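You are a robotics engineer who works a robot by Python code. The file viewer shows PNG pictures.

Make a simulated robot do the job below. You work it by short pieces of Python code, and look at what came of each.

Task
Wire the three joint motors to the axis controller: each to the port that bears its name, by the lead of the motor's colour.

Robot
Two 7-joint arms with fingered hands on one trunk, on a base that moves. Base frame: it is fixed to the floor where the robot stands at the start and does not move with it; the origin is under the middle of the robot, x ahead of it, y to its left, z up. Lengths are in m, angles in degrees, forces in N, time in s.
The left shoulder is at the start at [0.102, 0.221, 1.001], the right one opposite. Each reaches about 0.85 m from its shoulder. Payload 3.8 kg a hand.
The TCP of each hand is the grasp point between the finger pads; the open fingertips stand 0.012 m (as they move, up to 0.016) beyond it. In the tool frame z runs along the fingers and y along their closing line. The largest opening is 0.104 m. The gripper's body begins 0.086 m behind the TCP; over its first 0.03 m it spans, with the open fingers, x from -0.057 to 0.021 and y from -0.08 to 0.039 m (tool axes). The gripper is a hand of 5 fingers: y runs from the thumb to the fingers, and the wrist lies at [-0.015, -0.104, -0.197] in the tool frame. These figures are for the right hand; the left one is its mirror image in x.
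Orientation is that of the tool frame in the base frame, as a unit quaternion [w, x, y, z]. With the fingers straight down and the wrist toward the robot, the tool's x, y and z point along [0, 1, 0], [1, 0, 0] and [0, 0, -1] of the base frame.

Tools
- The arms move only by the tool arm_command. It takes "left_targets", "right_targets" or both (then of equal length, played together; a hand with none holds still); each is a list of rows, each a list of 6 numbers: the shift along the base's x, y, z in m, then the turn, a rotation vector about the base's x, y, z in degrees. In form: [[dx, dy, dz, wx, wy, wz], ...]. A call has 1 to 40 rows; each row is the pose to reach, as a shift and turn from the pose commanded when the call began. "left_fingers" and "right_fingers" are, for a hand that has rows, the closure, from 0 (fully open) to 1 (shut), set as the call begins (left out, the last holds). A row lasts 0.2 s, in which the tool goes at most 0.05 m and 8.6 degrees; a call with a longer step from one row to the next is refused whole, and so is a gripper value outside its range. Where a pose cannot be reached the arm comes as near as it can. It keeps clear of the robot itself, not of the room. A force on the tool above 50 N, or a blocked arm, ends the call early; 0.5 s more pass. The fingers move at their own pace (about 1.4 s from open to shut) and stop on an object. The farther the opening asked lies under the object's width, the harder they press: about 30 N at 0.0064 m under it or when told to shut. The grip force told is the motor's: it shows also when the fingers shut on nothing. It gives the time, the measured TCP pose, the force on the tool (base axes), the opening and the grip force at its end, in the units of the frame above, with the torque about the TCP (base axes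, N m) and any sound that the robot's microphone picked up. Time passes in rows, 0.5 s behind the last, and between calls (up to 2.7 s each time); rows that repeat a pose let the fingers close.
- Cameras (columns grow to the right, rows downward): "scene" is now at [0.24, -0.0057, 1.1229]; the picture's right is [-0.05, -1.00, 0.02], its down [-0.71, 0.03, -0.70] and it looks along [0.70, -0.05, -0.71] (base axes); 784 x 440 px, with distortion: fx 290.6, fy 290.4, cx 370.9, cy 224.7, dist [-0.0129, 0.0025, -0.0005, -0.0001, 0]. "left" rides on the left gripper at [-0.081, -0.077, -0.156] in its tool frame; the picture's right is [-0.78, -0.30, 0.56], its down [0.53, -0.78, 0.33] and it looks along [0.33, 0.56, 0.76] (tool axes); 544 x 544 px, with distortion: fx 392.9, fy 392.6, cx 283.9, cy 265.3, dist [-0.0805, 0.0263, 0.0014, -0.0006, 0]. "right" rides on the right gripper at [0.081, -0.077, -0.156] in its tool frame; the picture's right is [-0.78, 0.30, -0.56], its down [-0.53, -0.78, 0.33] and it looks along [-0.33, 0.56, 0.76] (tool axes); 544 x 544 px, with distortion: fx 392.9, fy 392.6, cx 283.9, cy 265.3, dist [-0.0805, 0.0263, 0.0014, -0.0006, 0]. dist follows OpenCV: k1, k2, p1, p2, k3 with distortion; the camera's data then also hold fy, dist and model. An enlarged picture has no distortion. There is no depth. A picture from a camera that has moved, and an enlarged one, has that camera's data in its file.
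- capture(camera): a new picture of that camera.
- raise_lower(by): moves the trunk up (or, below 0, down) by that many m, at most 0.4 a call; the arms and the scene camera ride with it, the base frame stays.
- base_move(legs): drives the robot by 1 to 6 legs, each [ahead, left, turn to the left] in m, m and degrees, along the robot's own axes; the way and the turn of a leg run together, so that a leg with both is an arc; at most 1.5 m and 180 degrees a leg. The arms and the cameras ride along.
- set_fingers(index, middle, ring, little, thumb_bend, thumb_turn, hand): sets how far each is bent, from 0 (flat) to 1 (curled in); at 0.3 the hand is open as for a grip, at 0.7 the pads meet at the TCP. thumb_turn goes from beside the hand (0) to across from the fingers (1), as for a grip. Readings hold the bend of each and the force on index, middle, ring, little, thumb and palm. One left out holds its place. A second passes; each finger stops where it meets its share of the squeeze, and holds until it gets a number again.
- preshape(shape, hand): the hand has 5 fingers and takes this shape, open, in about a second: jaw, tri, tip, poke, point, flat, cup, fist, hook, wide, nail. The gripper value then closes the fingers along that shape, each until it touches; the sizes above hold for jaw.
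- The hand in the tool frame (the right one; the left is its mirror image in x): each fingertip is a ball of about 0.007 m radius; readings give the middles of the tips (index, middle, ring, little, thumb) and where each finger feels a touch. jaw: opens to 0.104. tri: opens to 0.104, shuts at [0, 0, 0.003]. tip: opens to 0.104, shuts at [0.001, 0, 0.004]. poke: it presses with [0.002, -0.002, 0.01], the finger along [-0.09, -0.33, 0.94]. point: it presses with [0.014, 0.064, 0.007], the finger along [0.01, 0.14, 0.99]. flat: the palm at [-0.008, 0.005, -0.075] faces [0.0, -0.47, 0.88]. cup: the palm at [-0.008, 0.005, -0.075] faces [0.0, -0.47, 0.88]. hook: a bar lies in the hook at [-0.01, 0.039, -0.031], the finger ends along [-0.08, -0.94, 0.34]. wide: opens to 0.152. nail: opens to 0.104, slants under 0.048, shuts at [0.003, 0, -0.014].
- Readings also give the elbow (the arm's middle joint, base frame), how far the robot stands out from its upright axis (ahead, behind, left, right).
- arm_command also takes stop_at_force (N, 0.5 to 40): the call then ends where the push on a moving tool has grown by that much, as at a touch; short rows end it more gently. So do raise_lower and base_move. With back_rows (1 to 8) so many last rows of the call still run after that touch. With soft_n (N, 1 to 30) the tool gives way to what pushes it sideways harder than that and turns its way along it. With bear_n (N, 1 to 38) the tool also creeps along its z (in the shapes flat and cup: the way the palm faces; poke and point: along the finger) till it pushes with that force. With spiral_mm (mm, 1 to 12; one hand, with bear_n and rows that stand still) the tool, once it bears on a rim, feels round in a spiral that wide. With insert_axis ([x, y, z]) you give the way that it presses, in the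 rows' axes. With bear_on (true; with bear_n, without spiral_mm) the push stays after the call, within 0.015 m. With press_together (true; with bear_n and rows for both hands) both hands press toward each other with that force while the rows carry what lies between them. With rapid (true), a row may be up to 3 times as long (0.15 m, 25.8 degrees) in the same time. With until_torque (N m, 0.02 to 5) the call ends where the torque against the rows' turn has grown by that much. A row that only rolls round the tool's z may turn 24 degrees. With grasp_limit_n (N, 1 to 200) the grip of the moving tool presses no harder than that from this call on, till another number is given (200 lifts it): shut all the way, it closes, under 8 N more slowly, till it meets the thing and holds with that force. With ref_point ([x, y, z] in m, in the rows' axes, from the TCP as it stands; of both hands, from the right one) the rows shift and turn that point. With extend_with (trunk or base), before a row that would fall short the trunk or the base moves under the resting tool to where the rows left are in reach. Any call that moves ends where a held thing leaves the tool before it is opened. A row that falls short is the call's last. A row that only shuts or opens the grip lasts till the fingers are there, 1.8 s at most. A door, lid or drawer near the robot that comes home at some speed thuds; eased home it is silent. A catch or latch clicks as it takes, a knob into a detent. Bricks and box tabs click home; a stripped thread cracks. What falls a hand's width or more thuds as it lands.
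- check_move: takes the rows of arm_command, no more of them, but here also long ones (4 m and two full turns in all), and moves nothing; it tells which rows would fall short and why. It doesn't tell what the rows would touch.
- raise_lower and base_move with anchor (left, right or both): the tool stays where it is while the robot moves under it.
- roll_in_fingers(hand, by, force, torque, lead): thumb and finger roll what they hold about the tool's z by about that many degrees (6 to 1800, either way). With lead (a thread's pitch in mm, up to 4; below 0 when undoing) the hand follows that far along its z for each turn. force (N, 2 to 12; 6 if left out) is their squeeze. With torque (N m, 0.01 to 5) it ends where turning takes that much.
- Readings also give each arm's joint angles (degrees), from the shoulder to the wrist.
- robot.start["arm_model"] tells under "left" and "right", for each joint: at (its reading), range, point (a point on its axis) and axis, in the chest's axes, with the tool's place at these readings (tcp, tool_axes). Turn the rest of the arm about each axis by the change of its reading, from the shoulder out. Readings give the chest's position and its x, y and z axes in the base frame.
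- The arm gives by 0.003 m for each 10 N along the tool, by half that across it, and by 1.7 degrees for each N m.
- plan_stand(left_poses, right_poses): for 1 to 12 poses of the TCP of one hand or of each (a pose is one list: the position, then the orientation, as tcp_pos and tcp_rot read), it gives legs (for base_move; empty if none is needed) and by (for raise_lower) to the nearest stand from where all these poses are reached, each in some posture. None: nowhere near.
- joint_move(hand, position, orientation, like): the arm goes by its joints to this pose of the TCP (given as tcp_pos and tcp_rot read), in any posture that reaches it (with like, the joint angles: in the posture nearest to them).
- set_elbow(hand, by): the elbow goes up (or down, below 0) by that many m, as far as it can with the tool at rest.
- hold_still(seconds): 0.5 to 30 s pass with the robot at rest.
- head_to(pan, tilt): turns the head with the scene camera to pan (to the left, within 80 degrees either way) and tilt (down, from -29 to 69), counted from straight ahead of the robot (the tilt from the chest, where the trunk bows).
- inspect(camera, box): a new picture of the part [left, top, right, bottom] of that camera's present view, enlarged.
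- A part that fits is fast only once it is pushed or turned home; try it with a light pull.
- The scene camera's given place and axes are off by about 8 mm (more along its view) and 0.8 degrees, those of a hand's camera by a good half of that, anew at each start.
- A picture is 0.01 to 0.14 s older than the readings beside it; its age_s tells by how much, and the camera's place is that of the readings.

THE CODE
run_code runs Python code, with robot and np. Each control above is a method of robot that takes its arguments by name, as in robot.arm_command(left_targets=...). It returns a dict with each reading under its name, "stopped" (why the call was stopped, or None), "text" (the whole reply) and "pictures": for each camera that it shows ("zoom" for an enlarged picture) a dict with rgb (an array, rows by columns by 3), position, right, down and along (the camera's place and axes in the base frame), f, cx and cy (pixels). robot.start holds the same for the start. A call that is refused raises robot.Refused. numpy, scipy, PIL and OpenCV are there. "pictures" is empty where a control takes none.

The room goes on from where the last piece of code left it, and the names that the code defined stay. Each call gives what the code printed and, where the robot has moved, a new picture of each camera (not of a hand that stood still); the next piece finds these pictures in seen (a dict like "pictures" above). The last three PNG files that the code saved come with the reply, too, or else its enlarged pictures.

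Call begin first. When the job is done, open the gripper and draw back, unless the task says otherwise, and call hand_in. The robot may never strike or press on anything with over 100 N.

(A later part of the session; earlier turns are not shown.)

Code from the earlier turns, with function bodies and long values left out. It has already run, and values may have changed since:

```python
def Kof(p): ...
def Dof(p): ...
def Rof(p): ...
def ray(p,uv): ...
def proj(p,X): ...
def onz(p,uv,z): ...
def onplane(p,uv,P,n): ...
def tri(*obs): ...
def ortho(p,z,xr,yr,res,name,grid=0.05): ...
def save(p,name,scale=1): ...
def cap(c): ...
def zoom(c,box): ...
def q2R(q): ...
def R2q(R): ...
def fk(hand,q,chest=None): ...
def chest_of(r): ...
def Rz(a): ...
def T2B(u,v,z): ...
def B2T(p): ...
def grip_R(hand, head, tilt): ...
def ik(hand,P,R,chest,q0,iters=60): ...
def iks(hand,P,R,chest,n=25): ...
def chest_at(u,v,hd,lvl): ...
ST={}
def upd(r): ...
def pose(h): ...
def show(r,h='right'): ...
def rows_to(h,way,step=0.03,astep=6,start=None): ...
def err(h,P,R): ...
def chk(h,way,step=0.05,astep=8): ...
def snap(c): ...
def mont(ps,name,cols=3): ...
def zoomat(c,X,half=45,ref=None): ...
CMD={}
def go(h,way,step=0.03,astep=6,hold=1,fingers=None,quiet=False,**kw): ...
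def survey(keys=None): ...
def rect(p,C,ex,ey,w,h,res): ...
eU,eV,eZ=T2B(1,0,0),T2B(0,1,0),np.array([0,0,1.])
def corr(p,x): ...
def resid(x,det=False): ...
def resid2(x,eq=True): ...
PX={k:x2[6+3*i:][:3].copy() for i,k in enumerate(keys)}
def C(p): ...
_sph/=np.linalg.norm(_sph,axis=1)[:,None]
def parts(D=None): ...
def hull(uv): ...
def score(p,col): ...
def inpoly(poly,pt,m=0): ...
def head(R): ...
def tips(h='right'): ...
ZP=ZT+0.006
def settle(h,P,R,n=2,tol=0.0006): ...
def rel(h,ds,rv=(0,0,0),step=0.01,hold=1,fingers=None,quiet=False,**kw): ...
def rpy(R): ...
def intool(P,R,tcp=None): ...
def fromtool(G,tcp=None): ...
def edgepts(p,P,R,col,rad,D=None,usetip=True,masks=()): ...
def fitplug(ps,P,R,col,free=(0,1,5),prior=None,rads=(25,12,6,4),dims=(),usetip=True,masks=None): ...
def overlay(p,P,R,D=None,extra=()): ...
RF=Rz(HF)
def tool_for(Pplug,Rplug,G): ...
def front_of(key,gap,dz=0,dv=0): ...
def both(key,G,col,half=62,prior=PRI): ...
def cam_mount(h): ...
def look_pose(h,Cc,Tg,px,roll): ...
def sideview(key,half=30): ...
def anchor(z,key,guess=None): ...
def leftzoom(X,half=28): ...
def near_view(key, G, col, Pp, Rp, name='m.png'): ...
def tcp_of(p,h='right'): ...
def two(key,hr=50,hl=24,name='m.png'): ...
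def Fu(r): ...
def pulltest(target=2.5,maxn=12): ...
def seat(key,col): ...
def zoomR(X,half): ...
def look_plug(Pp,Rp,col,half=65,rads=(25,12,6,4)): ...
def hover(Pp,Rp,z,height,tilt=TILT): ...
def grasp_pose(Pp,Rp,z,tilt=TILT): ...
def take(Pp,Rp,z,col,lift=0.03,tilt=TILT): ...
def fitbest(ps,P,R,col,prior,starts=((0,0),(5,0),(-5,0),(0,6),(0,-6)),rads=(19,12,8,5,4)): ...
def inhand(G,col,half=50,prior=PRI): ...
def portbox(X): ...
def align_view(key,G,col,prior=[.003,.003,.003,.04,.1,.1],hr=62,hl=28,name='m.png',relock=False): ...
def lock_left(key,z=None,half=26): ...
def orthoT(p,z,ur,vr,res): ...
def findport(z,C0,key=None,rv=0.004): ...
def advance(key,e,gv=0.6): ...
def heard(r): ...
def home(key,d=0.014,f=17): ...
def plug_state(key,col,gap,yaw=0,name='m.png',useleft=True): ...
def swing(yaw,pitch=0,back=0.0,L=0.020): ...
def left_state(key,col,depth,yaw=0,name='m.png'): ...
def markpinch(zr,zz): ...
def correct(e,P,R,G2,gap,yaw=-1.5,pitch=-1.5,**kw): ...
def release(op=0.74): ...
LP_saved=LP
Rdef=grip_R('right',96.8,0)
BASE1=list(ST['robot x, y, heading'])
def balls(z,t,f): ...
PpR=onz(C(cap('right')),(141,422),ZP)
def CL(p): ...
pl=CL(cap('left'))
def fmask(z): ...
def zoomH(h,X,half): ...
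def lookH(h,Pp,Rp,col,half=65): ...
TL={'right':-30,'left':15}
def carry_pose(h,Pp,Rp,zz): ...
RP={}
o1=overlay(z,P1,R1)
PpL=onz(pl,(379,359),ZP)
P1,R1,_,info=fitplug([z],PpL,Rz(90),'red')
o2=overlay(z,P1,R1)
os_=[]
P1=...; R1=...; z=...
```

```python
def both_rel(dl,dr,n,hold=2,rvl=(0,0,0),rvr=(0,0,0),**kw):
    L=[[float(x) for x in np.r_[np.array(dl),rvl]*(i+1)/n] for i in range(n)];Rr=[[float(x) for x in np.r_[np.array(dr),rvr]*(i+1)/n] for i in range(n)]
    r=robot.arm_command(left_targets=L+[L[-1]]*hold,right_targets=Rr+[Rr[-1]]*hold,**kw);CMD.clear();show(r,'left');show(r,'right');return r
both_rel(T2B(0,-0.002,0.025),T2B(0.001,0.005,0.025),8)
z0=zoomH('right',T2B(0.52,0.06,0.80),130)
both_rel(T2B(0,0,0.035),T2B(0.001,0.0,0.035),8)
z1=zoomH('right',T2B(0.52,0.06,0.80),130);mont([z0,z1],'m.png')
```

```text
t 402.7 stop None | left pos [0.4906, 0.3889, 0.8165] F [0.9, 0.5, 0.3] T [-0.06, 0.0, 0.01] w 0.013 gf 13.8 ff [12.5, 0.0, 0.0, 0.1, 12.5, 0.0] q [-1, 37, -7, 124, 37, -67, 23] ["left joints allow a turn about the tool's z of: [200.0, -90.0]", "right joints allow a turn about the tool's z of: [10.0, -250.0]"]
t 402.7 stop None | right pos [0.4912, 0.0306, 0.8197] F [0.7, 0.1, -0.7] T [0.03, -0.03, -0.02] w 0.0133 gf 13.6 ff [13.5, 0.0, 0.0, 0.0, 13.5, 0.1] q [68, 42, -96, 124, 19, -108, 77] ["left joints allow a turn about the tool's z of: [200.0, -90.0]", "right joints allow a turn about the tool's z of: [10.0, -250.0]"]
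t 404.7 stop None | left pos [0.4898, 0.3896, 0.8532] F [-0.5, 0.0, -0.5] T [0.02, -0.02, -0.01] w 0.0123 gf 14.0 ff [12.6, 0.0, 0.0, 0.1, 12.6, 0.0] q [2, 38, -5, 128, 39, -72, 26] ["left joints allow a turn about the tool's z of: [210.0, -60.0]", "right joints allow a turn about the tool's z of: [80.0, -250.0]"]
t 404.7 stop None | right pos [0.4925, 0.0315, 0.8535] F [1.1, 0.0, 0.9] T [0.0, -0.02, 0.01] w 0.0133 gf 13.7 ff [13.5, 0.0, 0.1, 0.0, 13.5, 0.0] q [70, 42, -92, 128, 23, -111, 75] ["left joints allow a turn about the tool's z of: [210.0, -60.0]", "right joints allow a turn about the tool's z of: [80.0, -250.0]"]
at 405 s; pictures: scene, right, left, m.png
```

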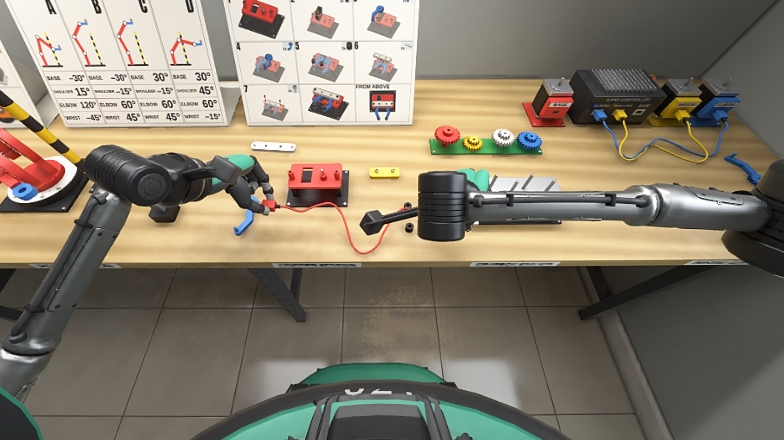

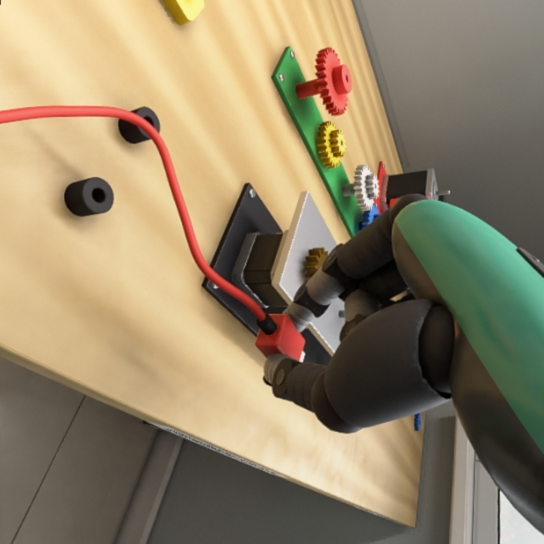

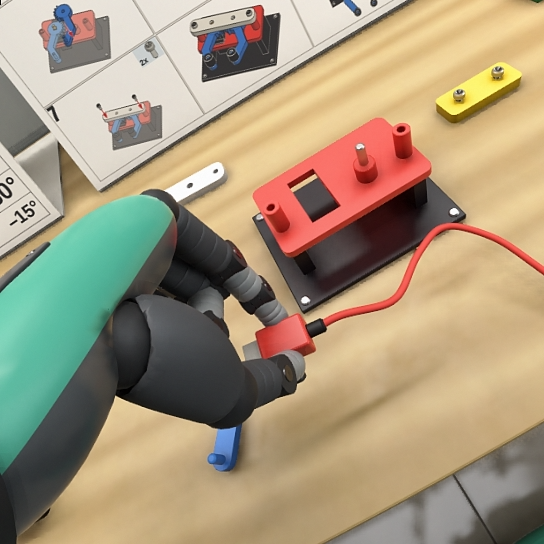

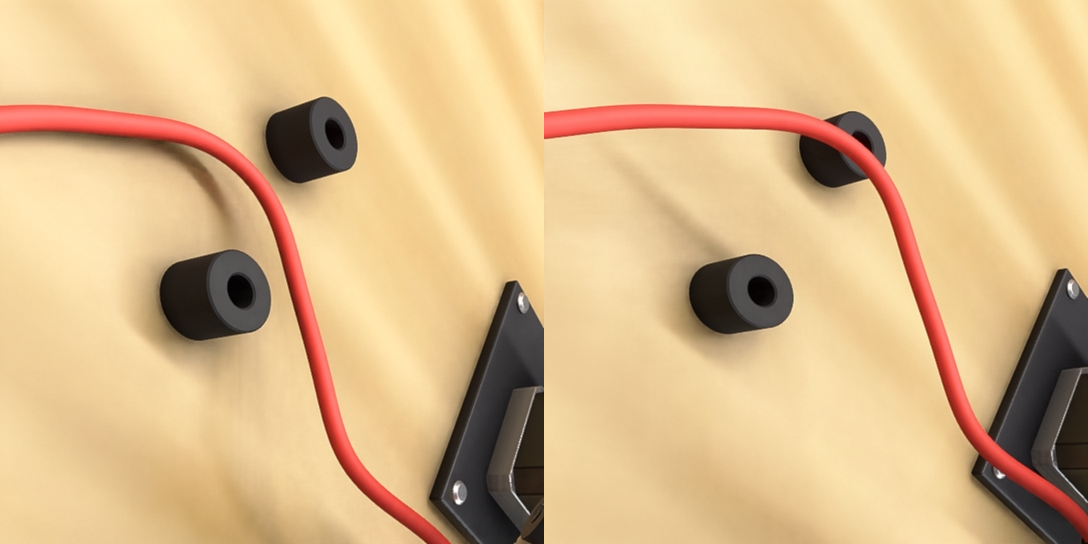

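```python
both_rel(T2B(-0.02,0,0.02),T2B(-0.0,0,0.02),4)
r=show(robot.raise_lower(by=0.09));print(B2T(pose('left')[0]),B2T(pose('right')[0]),ST['stands out'])
zs=cap('scene');save(zs,'a.png')
```

```text
t 406.1 stop None | left pos [0.4705, 0.3862, 0.8718] F [0.1, 0.3, 1.0] T [0.0, 0.03, 0.02] w 0.0123 gf 14.8 ff [12.8, 0.0, 0.1, 0.0, 12.7, 0.1] q [-2, 39, -2, 133, 40, -75, 27] ["left joints allow a turn about the tool's z of: [210.0, -60.0]", "right joints allow a turn about the tool's z of: [80.0, -250.0]"]
t 406.1 stop None | right pos [0.492, 0.0304, 0.8724] F [0.4, 0.4, -0.2] T [0.01, 0.02, 0.02] w 0.0133 gf 14.1 ff [13.6, 0.0, 0.0, 0.1, 13.4, 0.0] q [72, 43, -91, 130, 25, -113, 74] ["left joints allow a turn about the tool's z of: [210.0, -60.0]", "right joints allow a turn about the tool's z of: [80.0, -250.0]"]
t 408.0 stop None | right pos [0.4921, 0.0302, 0.9617] F [-0.3, 0.3, 0.5] T [-0.02, -0.02, 0.03] w 0.0133 gf 13.9 ff [13.5, 0.1, 0.1, 0.1, 13.6, 0.0] q [41, 37, -64, 125, 5, -115, 52] []
[0.512  0.329  0.9613] [ 0.4922 -0.0283  0.9617] [0.461, 0.378, 0.494, 0.44]
at 409 s; pictures: scene, right, left, a.png
```

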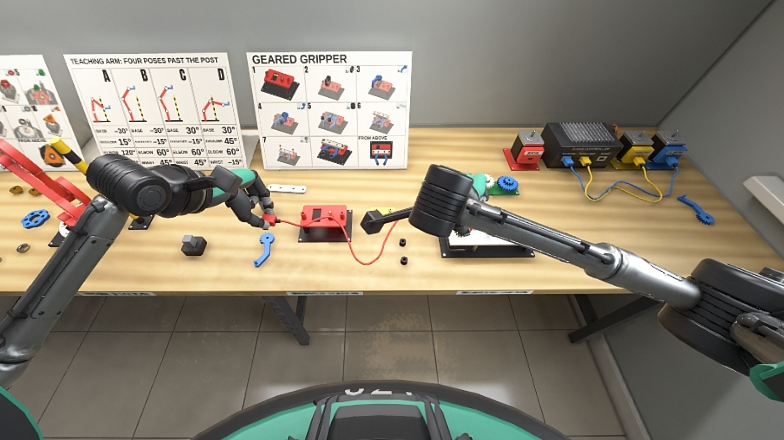

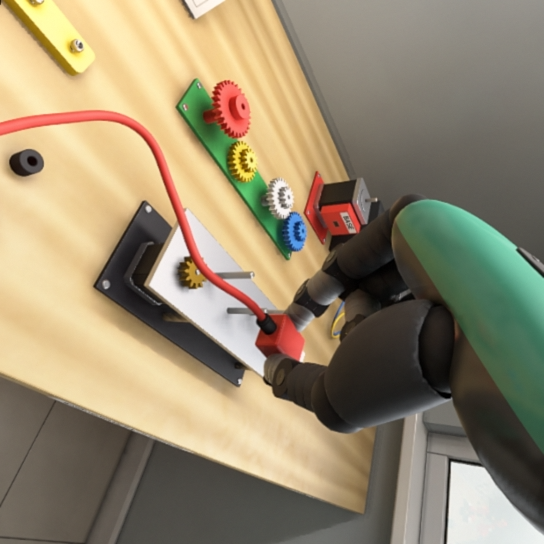

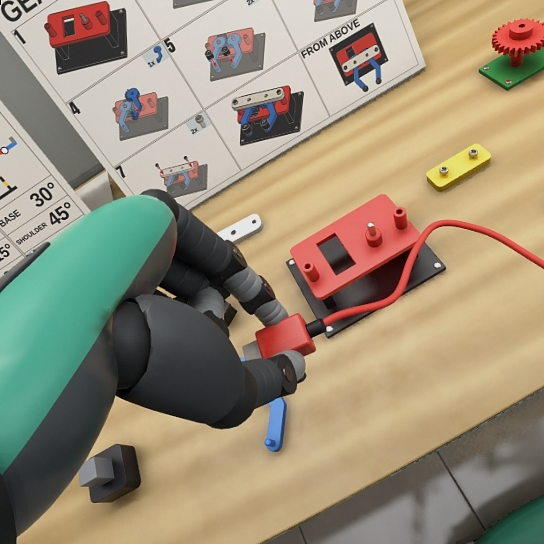

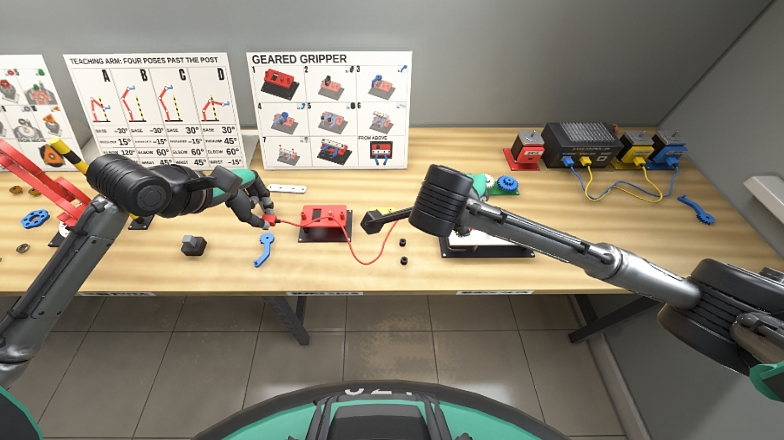

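```python
r=show(robot.base_move(legs=[[0,-0.355,0]]));CMD.clear()
print(ST['robot x, y, heading'],B2T(ST['robot x, y, heading'][:2]+[0]),B2T(pose('left')[0]),B2T(pose('right')[0]),ST['stands out'])
upd(robot.head_to(pan=-30,tilt=50))
dl=T2B(0.55,-0.345,0.94)-pose('left')[0];dr=T2B(0.53,-0.69,0.94)-pose('right')[0]
n=10
L=[list(dl*(i+1)/n)+[0,0,0] for i in range(n)]+[list(dl+[0,0,-0.037*(i+1)])+[0,0,0] for i in range(4)]
Rr=[list(dr*(i+1)/n)+[0,0,0] for i in range(n)]+[list(dr+[0,0,-0.037*(i+1)])+[0,0,0] for i in range(4)]
print(robot.check_move(left_targets=L,right_targets=Rr)['text'])
```

```text
t 411.6 stop None | right pos [0.5302, -0.3164, 0.9632] F [-1.1, -0.6, 0.0] T [-0.01, 0.02, -0.01] w 0.0133 gf 14.1 ff [13.4, 0.0, 0.1, 0.1, 13.5, 0.0] q [41, 37, -64, 126, 5, -115, 52] []
[0.1204, -0.1974, 6.2] [ 0.0962 -0.2103  0.    ] [ 0.5111 -0.0213  0.9617] [ 0.489  -0.377   0.9632] [0.46, 0.378, 0.495, 0.439]
every row is in reach
left fingertips at the last pose, as now bent (base frame): [[0.6, -0.279, 0.789], [0.585, -0.255, 0.848], [0.584, -0.237, 0.85], [0.582, -0.224, 0.851], [0.573, -0.278, 0.791]]
right fingertips at the last pose, as now bent (base frame): [[0.62, -0.623, 0.788], [0.605, -0.601, 0.847], [0.602, -0.612, 0.86], [0.601, -0.62, 0.871], [0.593, -0.624, 0.789]]
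at 413 s; pictures: scene, right, left
```

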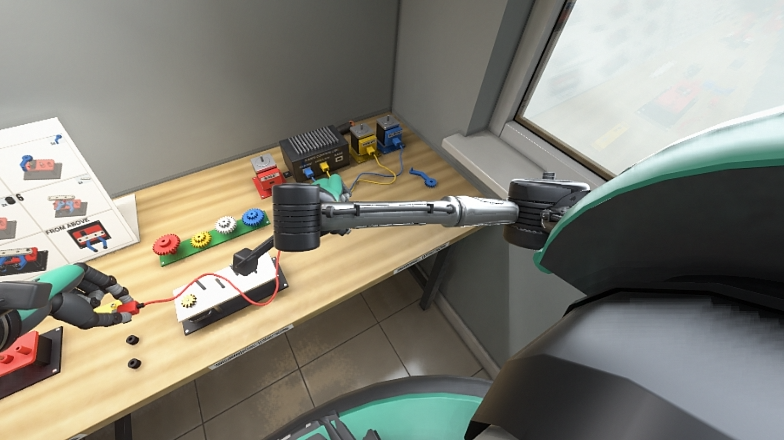

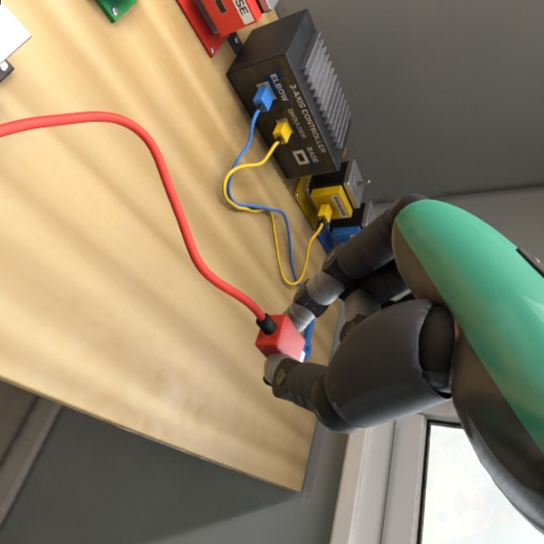

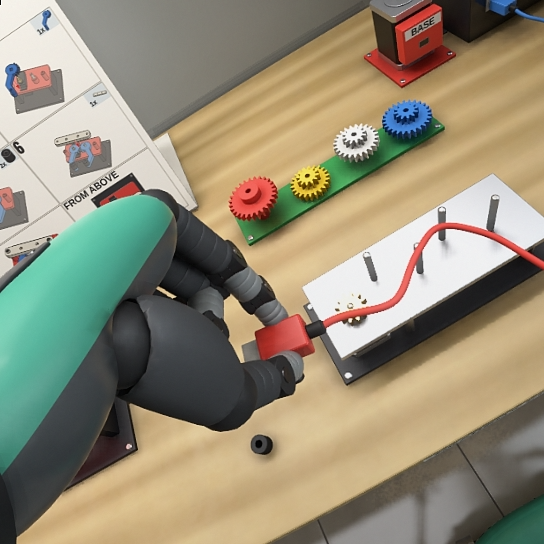

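```python
for k in range(2):
    both_rel(dl/2,dr/2,9,hold=1)
    print(B2T(ST['left_elbow']),B2T(ST['right_elbow']),ST['stands out'])
    if ST['stands out'][3]>0.56:break
```

```text
t 415.7 stop None | left pos [0.5484, -0.1194, 0.9508] F [-0.2, 0.2, -0.2] T [-0.01, -0.02, 0.0] w 0.0129 gf 14.0 ff [12.3, 0.0, 0.1, 0.1, 12.3, 0.0] q [18, 22, -34, 120, 18, -81, 41] ["left joints allow a turn about the tool's z of: [220.0, -60.0]", "right joints allow a turn about the tool's z of: [110.0, -230.0]"]
t 415.7 stop None | right pos [0.5682, -0.4695, 0.9528] F [0.3, 0.2, -0.2] T [0.01, 0.0, 0.03] w 0.0133 gf 14.1 ff [13.3, 0.1, 0.0, 0.0, 13.4, 0.0] q [33, 67, -53, 128, 16, -90, 50] ["left joints allow a turn about the tool's z of: [220.0, -60.0]", "right joints allow a turn about the tool's z of: [110.0, -230.0]"]
[0.2163 0.1039 1.0055] [ 0.2019 -0.691   1.1593] [0.482, 0.378, 0.38, 0.554]
t 418.5 stop None | left pos [0.586, -0.2782, 0.9419] F [-0.3, 0.1, -0.5] T [0.01, 0.02, 0.03] w 0.0129 gf 14.2 ff [12.3, 0.0, 0.0, 0.0, 12.3, 0.1] q [36, 4, -55, 96, 9, -78, 58] ["left joints allow a turn about the tool's z of: [140.0, -50.0]", "right joints allow a turn about the tool's z of: [80.0, -200.0]"]
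t 418.5 stop None | right pos [0.6104, -0.6226, 0.9412] F [-0.1, 0.0, 0.2] T [-0.03, 0.01, -0.03] w 0.0133 gf 13.6 ff [13.4, 0.0, 0.0, 0.0, 13.4, 0.0] q [29, 85, -50, 114, 26, -60, 46] ["left joints allow a turn about the tool's z of: [140.0, -50.0]", "right joints allow a turn about the tool's z of: [80.0, -200.0]"]
[0.2966 0.0059 1.03  ] [ 0.1544 -0.7178  1.2348] [0.502, 0.378, 0.309, 0.576]
at 419 s; pictures: scene, right, left
```

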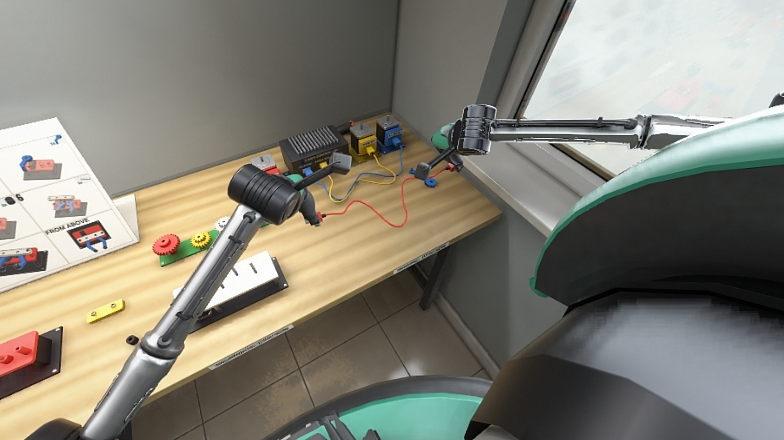

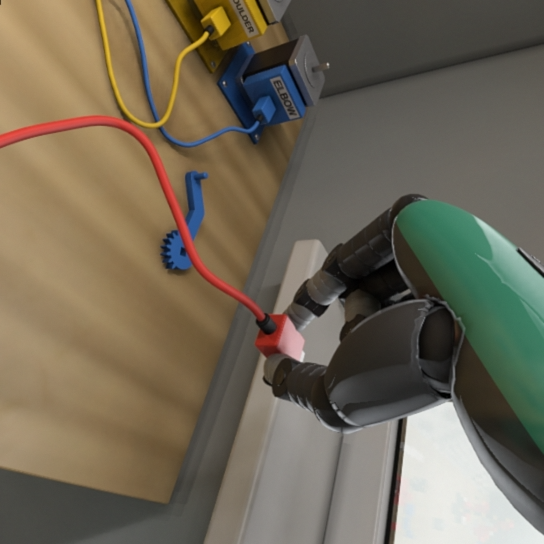

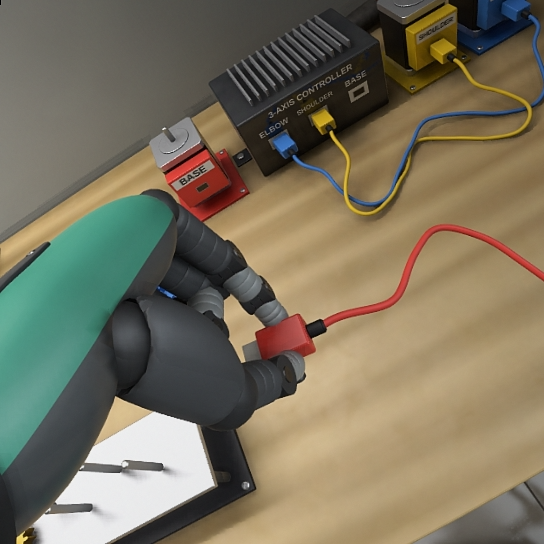

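```python
r=show(robot.raise_lower(by=-0.09));print(B2T(pose('left')[0]),B2T(pose('right')[0]),ST['chest position'])
both_rel([0,0,0.801-pose('left')[0][2]],[0,0,0.801-pose('right')[0][2]],10,hold=1,stop_at_force=3)
for h in('left','right'):
    r=rel(h,[0,0,-0.012],step=0.001,stop_at_force=1.5);print(r.get(h+'_touch'))
mont([zoomH(h,pose(h)[0],90) for h in('left','right')],'m.png')
```

```text
t 420.7 stop None | right pos [0.6066, -0.6238, 0.8513] F [-0.4, 0.9, 0.4] T [0.0, -0.02, -0.01] w 0.0133 gf 13.7 ff [13.4, 0.0, 0.1, 0.1, 13.4, 0.0] q [19, 91, -39, 119, 26, -59, 50] []
[ 0.55   -0.3458  0.8531] [ 0.5285 -0.6912  0.8513] [0.1226, -0.1971, 1.1774]
t 423.4 stop None | left pos [0.587, -0.2785, 0.7986] F [-0.7, 0.3, -0.6] T [-0.02, -0.05, 0.01] w 0.014 gf 14.2 ff [12.7, 0.1, 0.0, 0.0, 12.7, 0.0] q [30, 2, -52, 96, 1, -73, 54] ["left joints allow a turn about the tool's z of: [150.0, -30.0]", "right joints allow a turn about the tool's z of: [200.0, -210.0]"]
t 423.4 stop None | right pos [0.6069, -0.6211, 0.8001] F [-0.6, -0.3, -0.8] T [0.0, 0.0, 0.02] w 0.0133 gf 13.6 ff [13.6, 0.1, 0.1, 0.0, 13.6, 0.0] q [17, 84, -41, 114, 18, -58, 52] ["left joints allow a turn about the tool's z of: [150.0, -30.0]", "right joints allow a turn about the tool's z of: [200.0, -210.0]"]
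t 425.8 stop stopped in row 9 (left hand): the force on the tool changed by as much as was asked; the commanded pose now lies on the row's line, as far along as the tool got | left pos [0.5858, -0.2782, 0.7925] F [-0.8, -0.2, 1.1] T [-0.03, -0.03, 0.01] w 0.0138 gf 14.1 ff [13.1, 0.1, 0.0, 0.0, 13.5, 0.1] q [29, 2, -53, 95, 1, -72, 54] ["left joints allow a turn about the tool's z of: [150.0, -30.0]", "stopped in row 9 (left hand): the force on the tool changed by as much as was asked; the commanded pose now lies on the row's line, as far along as the tool got"]
   T-pos [ 0.5487 -0.3456  0.7925] F(T) [-0.8 -0.1  1.1]
[[-0.0018, 0.0082, 0.0041], None, None, None, [-0.001, -0.0097, 0.003]]
t 428.5 stop stopped in row 11 (right hand): the force on the tool changed by as much as was asked; the commanded pose now lies on the row's line, as far along as the tool got | right pos [0.6072, -0.6228, 0.7919] F [0.3, -0.3, -0.5] T [-0.03, -0.02, -0.01] w 0.0122 gf 14.1 ff [13.8, 0.0, 0.0, 0.0, 13.6, 0.0] q [16, 83, -42, 112, 17, -57, 52] ["right joints allow a turn about the tool's z of: [200.0, -210.0]", "stopped in row 11 (right hand): the force on the tool changed by as much as was asked; the commanded pose now lies on the row's line, as far along as the tool got"]
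   T-pos [ 0.5292 -0.6903  0.7919] F(T) [ 0.3 -0.3 -0.5]
[[0.0015, 0.0086, 0.0041], None, None, None, [0.0002, -0.01, 0.0034]]
at 428 s; pictures: scene, right, left, m.png
```

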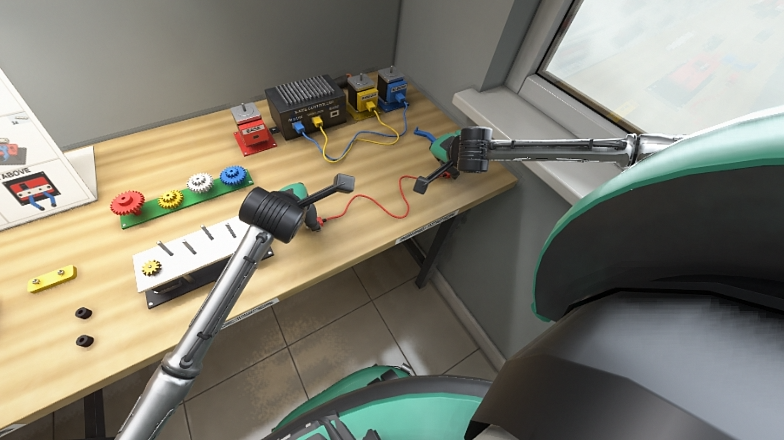

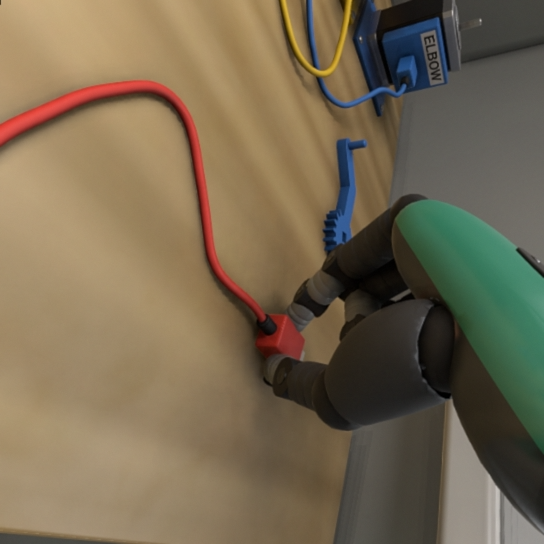

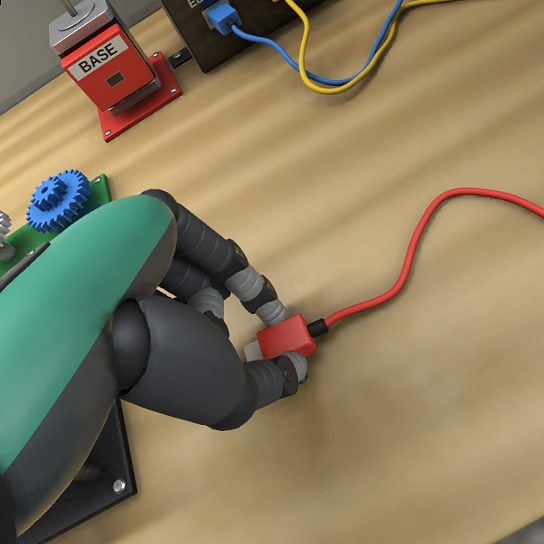

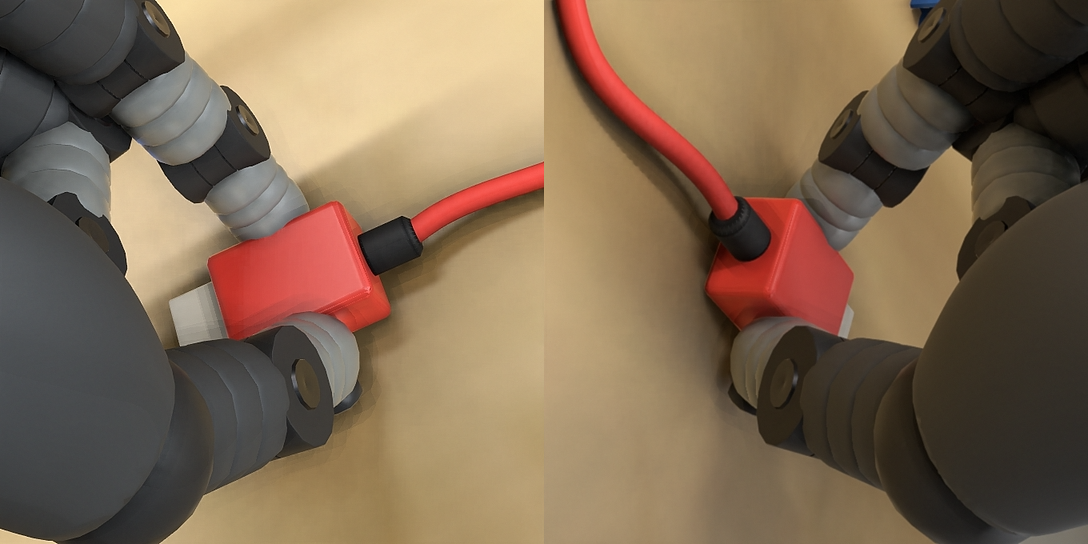

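```python
both_rel([0,0,0.0008],[0,0,0.0008],1,hold=4,left_fingers=0.69,right_fingers=0.69)
both_rel([0,0,0.03],[0,0,0.03],5,hold=0)
both_rel([0,0,0.07],[0,0,0.05],4,hold=0)
go('left',[(T2B(0.53,-0.33,0.96),None),(T2B(0.52,0.0,0.97),Rdef)],step=0.035,hold=1)
go('right',[(T2B(0.55,-0.60,0.90),grip_R('right',85,20))],step=0.03,hold=1)
r=show(robot.set_elbow(hand='right',by=-0.16));CMD.clear();print(B2T(ST['right_elbow']),ST['stands out'])
```

```text
t 430.6 stop None | left pos [0.5873, -0.2771, 0.7932] F [0.6, -1.2, -0.2] T [-0.02, 0.02, 0.0] w 0.0314 gf 0.2 ff [0.1, 0.0, 0.1, 0.1, 0.1, 0.0] q [29, 2, -53, 95, 1, -72, 54] ["left joints allow a turn about the tool's z of: [150.0, -30.0]", "right joints allow a turn about the tool's z of: [200.0, -210.0]"]
t 430.6 stop None | right pos [0.6073, -0.6218, 0.7942] F [1.0, 0.2, 0.1] T [-0.01, 0.02, -0.02] w 0.0302 gf 0.1 ff [0.0, 0.0, 0.1, 0.1, 0.0, 0.1] q [16, 83, -42, 113, 17, -58, 52] ["left joints allow a turn about the tool's z of: [150.0, -30.0]", "right joints allow a turn about the tool's z of: [200.0, -210.0]"]
t 432.0 stop None | left pos [0.5883, -0.2781, 0.8238] F [-0.4, 0.0, -0.6] T [0.0, 0.02, -0.01] w 0.0314 gf 0.1 ff [0.0, 0.1, 0.0, 0.0, 0.1, 0.0] q [31, 1, -51, 98, 2, -77, 53] ["left joints allow a turn about the tool's z of: [150.0, -30.0]", "right joints allow a turn about the tool's z of: [80.0, -210.0]"]
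t 432.0 stop None | right pos [0.6075, -0.6227, 0.824] F [0.6, -0.3, -0.1] T [0.0, -0.02, -0.01] w 0.0302 gf 0.1 ff [0.1, 0.0, 0.0, 0.0, 0.1, 0.1] q [18, 87, -40, 116, 21, -58, 51] ["left joints allow a turn about the tool's z of: [150.0, -30.0]", "right joints allow a turn about the tool's z of: [80.0, -210.0]"]
t 433.4 stop None | left pos [0.5863, -0.2783, 0.8927] F [-0.1, 0.4, 0.2] T [0.0, -0.01, 0.01] w 0.0314 gf 0.1 ff [0.1, 0.1, 0.0, 0.1, 0.0, 0.0] q [41, 3, -54, 104, 9, -87, 58] ["left joints allow a turn about the tool's z of: [180.0, -50.0]", "right joints allow a turn about the tool's z of: [70.0, -210.0]"]
t 433.4 stop None | right pos [0.6074, -0.6235, 0.8743] F [0.9, -0.4, 1.4] T [-0.01, -0.01, -0.02] w 0.0302 gf 0.1 ff [0.0, 0.0, 0.1, 0.0, 0.0, 0.1] q [20, 94, -37, 121, 30, -60, 50] ["left joints allow a turn about the tool's z of: [180.0, -50.0]", "right joints allow a turn about the tool's z of: [70.0, -210.0]"]
t 436.7 stop None | left pos [0.5173, 0.0592, 0.9685] F [0.3, 0.5, -0.6] T [0.01, 0.01, -0.01] w 0.0314 gf 0.0 ff [0.0, 0.1, 0.1, 0.1, 0.1, 0.0] q [35, 65, -28, 139, 46, -88, 55] ["left joints allow a turn about the tool's z of: [230.0, -100.0]"]
   T-pos [ 0.5207 -0.0025  0.9685] err(T) [-0.0007  0.0025  0.0015] [ 0.24  0.1  -0.17] elbow [0.23 0.27 1.07]
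t 439.1 stop None | right pos [0.6158, -0.5312, 0.8986] F [0.4, 0.0, 0.2] T [-0.04, 0.01, 0.02] w 0.0302 gf 0.0 ff [0.0, 0.0, 0.0, 0.1, 0.0, 0.1] q [25, 102, -42, 115, 83, -23, 43] ["right joints allow a turn about the tool's z of: [150.0, 0.0]"]
   T-pos [ 0.5486 -0.6004  0.8986] err(T) [0.0014 0.0004 0.0014] [-0.05  0.13 -0.12] elbow [ 0.14 -0.72  1.22]
t 442.3 stop None | right pos [0.6158, -0.5309, 0.8989] F [0.2, 0.2, -0.6] T [-0.02, 0.0, 0.01] w 0.0302 gf 0.1 ff [0.0, 0.0, 0.0, 0.0, 0.1, 0.1] q [142, 105, -145, 115, 73, -44, 35] ['right hand out of reach, approached as far as the arm can: row 1']
[ 0.1085 -0.7172  1.1152] [0.505, 0.378, 0.556, 0.574]
at 442 s; pictures: scene, right, left
```

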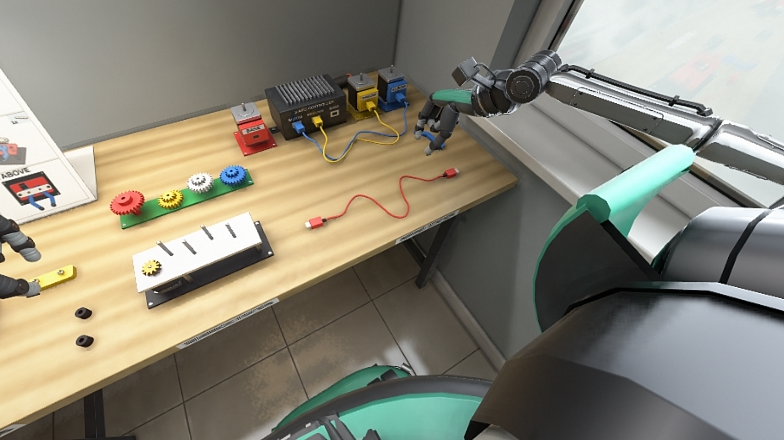

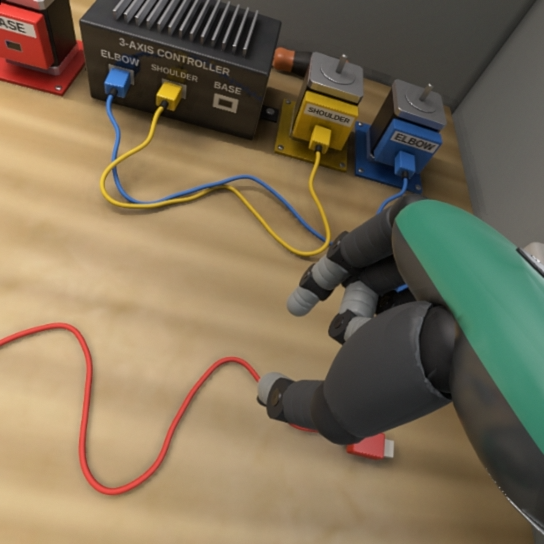

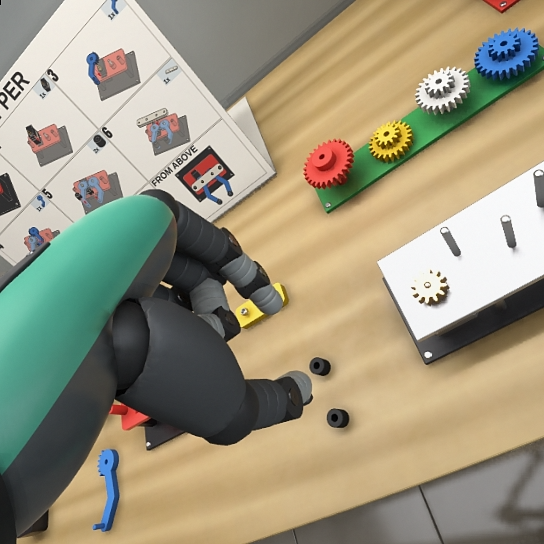

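```python
ch=chest_of(ST);q0=np.array(ST['right_joint angles'])
Pt_,Rt_=T2B(0.55,-0.50,0.98),grip_R('right',80,15)
q1,e,pts=ik('right',Pt_,Rt_,ch,[0,35,15,125,35,-80,40]);print(q1,e)
for s_ in np.linspace(0,1,9):
    p,R,pts,_=fk('right',q0+(q1-q0)*s_,ch);print(round(s_,2),B2T(p).round(2),'elbow',B2T(pts[3]).round(2),'wrist',B2T(pts[5]).round(2))
```

```text
[ 13.6682  41.0322   8.8346 130.8935  40.8203 -94.1666  42.1837] 1.6921516095015328e-06
0.0 [ 0.55 -0.6   0.9 ] elbow [ 0.11 -0.72  1.12] wrist [ 0.43 -0.66  1.08]
0.12 [ 0.56 -0.61  0.93] elbow [ 0.13 -0.72  1.15] wrist [ 0.45 -0.63  1.13]
0.25 [ 0.57 -0.58  0.96] elbow [ 0.17 -0.72  1.17] wrist [ 0.47 -0.59  1.16]
0.38 [ 0.59 -0.53  0.98] elbow [ 0.21 -0.71  1.17] wrist [ 0.48 -0.53  1.17]
0.5 [ 0.6  -0.47  0.99] elbow [ 0.24 -0.7   1.15] wrist [ 0.48 -0.48  1.18]
0.62 [ 0.59 -0.42  1.  ] elbow [ 0.26 -0.69  1.11] wrist [ 0.47 -0.45  1.19]
0.75 [ 0.59 -0.41  1.01] elbow [ 0.26 -0.67  1.06] wrist [ 0.47 -0.45  1.2 ]
0.88 [ 0.58 -0.44  1.01] elbow [ 0.24 -0.65  1.01] wrist [ 0.45 -0.48  1.19]
1.0 [ 0.55 -0.5   0.98] elbow [ 0.19 -0.63  0.96] wrist [ 0.43 -0.53  1.17]
at 442 s; pictures: none, as the robot has not moved
```

```python
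show(robot.joint_move(hand='right',position=[float(a) for a in Pt_],orientation=R2q(Rt_),like=[float(a) for a in q1]));CMD.clear()
print(B2T(ST['right_elbow']))
b=ST['robot x, y, heading'];d=Rz(-b[2])@np.array([BASE1[0]-b[0],BASE1[1]-b[1],0]);print(d)
r=show(robot.base_move(legs=[[float(d[0]),float(d[1]),0]]));CMD.clear()
print(ST['robot x, y, heading'],B2T(ST['robot x, y, heading'][:2]+[0]),B2T(pose('left')[0]),B2T(pose('right')[0]),ST['stands out'])
upd(robot.head_to(pan=-20,tilt=45))
```

```text
t 446.8 stop None | right pos [0.6048, -0.4308, 0.9811] F [0.5, 0.5, 0.5] T [-0.01, -0.02, -0.01] w 0.0302 gf 0.1 ff [0.0, 0.0, 0.1, 0.1, 0.1, 0.0] q [11, 54, 7, 131, 48, -86, 51] []
[ 0.1766 -0.6697  1.0076]
[ 0.0912 -0.0051  0.    ]
t 448.5 stop None | right pos [0.6975, -0.4264, 0.9796] F [1.1, -0.2, -0.5] T [0.04, 0.03, -0.02] w 0.0302 gf 0.1 ff [0.0, 0.0, 0.0, 0.1, 0.1, 0.0] q [11, 54, 6, 131, 48, -86, 51] []
[0.2097, -0.1932, 6.5] [ 0.1853 -0.2167  0.    ] [ 0.6128 -0.008   0.9683] [ 0.6421 -0.506   0.9796] [0.504, 0.385, 0.556, 0.541]
at 450 s; pictures: scene, right, left
```

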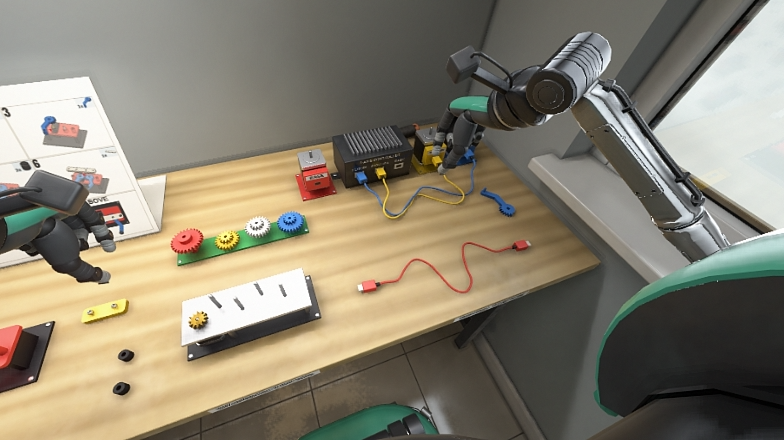

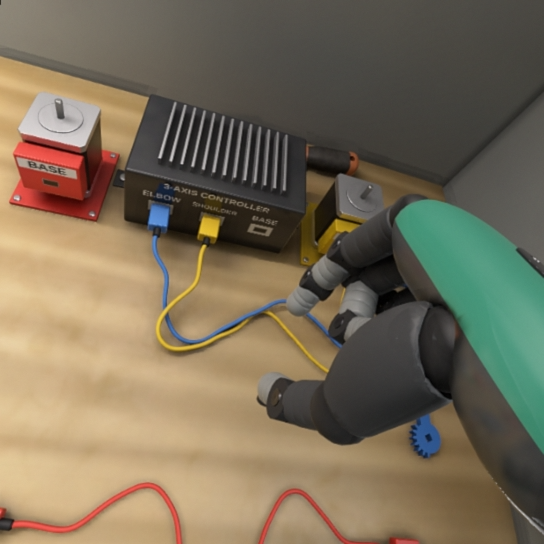

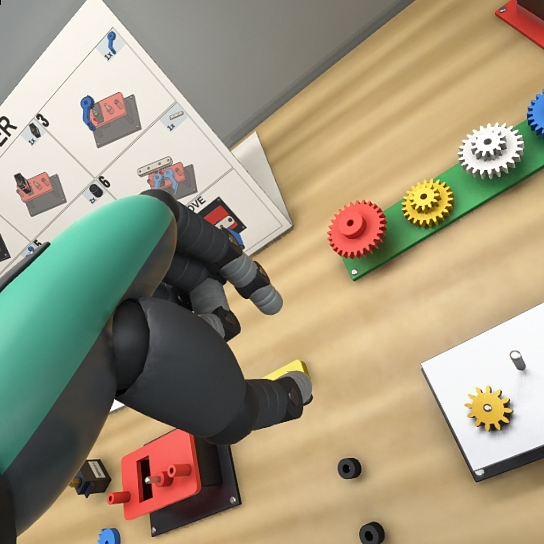

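```python
for k in ('cB','mR'):
    z=zoomR(PX[k],40);X,mx,_=findport(z,PX[k],k);print(k,(RF.T@(X-PX[k])*1000).round(1),round(mx,2))
upd(robot.preshape(shape='fist',hand='left'))
LP=LP_saved
go('left',[(T2B(0.68,-0.10,0.97),None),(LP[0]+[0,0,0.03]-0.05*eU,LP[1]),LP],hold=2)
Py=T2B(0.529,-0.693,ZP)
way=[(T2B(0.66,-0.58,0.90),grip_R('right',40,22)),(T2B(0.64,-0.64,0.87),grip_R('right',0,25)),(T2B(0.59,-0.67,0.86),grip_R('right',-42,25)),(T2B(0.532,-0.682,0.84),grip_R('right',-84,25))]
chk('right',way[:2])
go('right',way[:2],step=0.03,astep=6,hold=0)
chk('right',way[2:]+[grasp_pose(Py,Rz(-88),0.792)])
```

```text
cB [ 0.  -0.3 -1.2] 0.92
mR [-0.   0.6 -1.5] 0.83
t 456.3 stop None | left pos [0.8328, -0.1152, 0.9317] F [0.2, 0.6, -0.2] T [-0.02, 0.01, 0.02] w 0.096 gf 0.0 ff [0.0, 0.1, 0.0, 0.0, 0.0, 0.0] q [55, 21, -39, 61, 117, -58, -95] ["left joints allow a turn about the tool's z of: [60.0, -40.0]"]
   T-pos [ 0.8133 -0.213   0.9317] err(T) [-0.0007  0.0003  0.0006] [ 0.22 -0.12  0.23] elbow [0.45 0.09 1.  ]
every row is in reach
right fingertips at the last pose, as now bent (base frame): [[0.714, -0.583, 0.866], [0.685, -0.556, 0.908], [0.667, -0.553, 0.909], [0.654, -0.552, 0.91], [0.714, -0.536, 0.867]]
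t 459.6 stop None | right pos [0.7117, -0.5606, 0.8697] F [-0.4, 0.3, 1.7] T [0.02, -0.02, 0.01] w 0.0302 gf 0.0 ff [0.1, 0.0, 0.0, 0.1, 0.0, 0.0] q [7, 35, -1, 119, -7, -104, 108] ["right joints allow a turn about the tool's z of: [20.0, -110.0]"]
   T-pos [ 0.6403 -0.6409  0.8697] err(T) [-0.0003  0.0009  0.0003] [ 0.02 -0.18 -0.11] elbow [ 0.26 -0.6   0.93]
every row is in reach
right fingertips at the last pose, as now bent (base frame): [[0.585, -0.624, 0.788], [0.611, -0.593, 0.83], [0.614, -0.575, 0.831], [0.614, -0.562, 0.833], [0.632, -0.622, 0.789]]
at 460 s; pictures: scene, right, left, 674_zoom.png, 676_zoom.png
```

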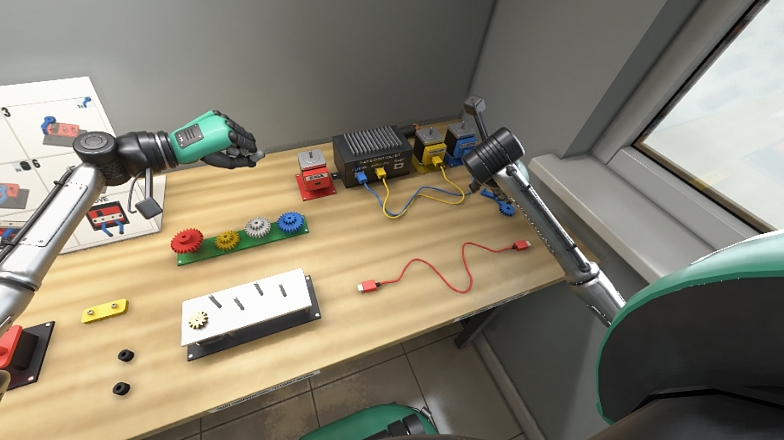

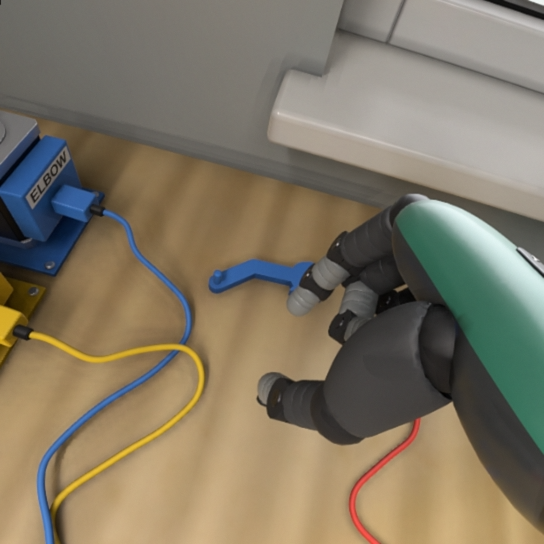

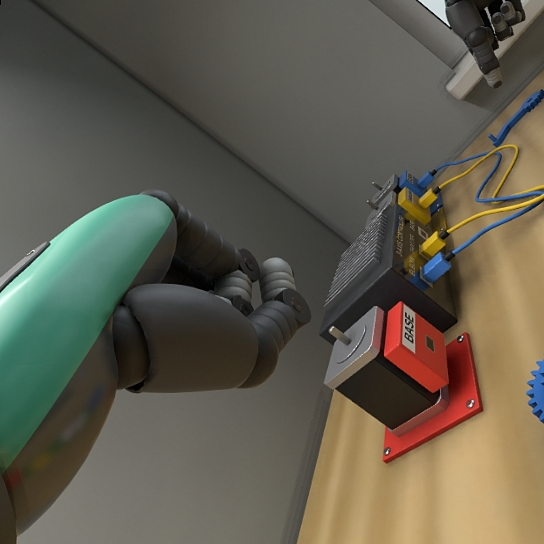

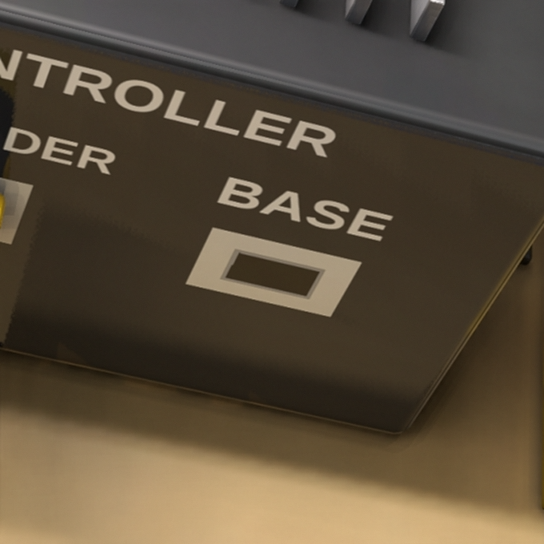

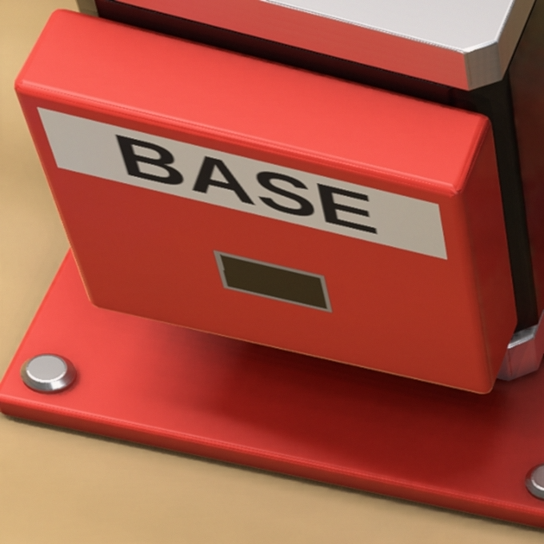

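```python
go('right',way[2:],step=0.02,astep=5,hold=3)
zr=zoomR(Py,65)
Pp,Rp,z=look_plug(Py,Rz(-88),'red');o1=overlay(z,Pp,Rp);mont([zr,o1],'m.png')
```

```text
t 464.4 stop None | right pos [0.6089, -0.6146, 0.8393] F [-0.9, -0.5, -0.6] T [0.02, -0.01, -0.02] w 0.0298 gf 0.0 ff [0.0, 0.1, 0.1, 0.0, 0.0, 0.0] q [37, -15, 40, 94, -78, -116, 128] ["right joints allow a turn about the tool's z of: [60.0, -30.0]"]
   T-pos [ 0.5318 -0.6824  0.8393] err(T) [0.0002 0.0004 0.0007] [-0.46 -0.21 -0.1 ] elbow [ 0.39 -0.38  0.94]
plug [ 0.5264 -0.6946  0.787 ] -88.0 (56, 0.49)
at 464 s; pictures: scene, right, m.png
```

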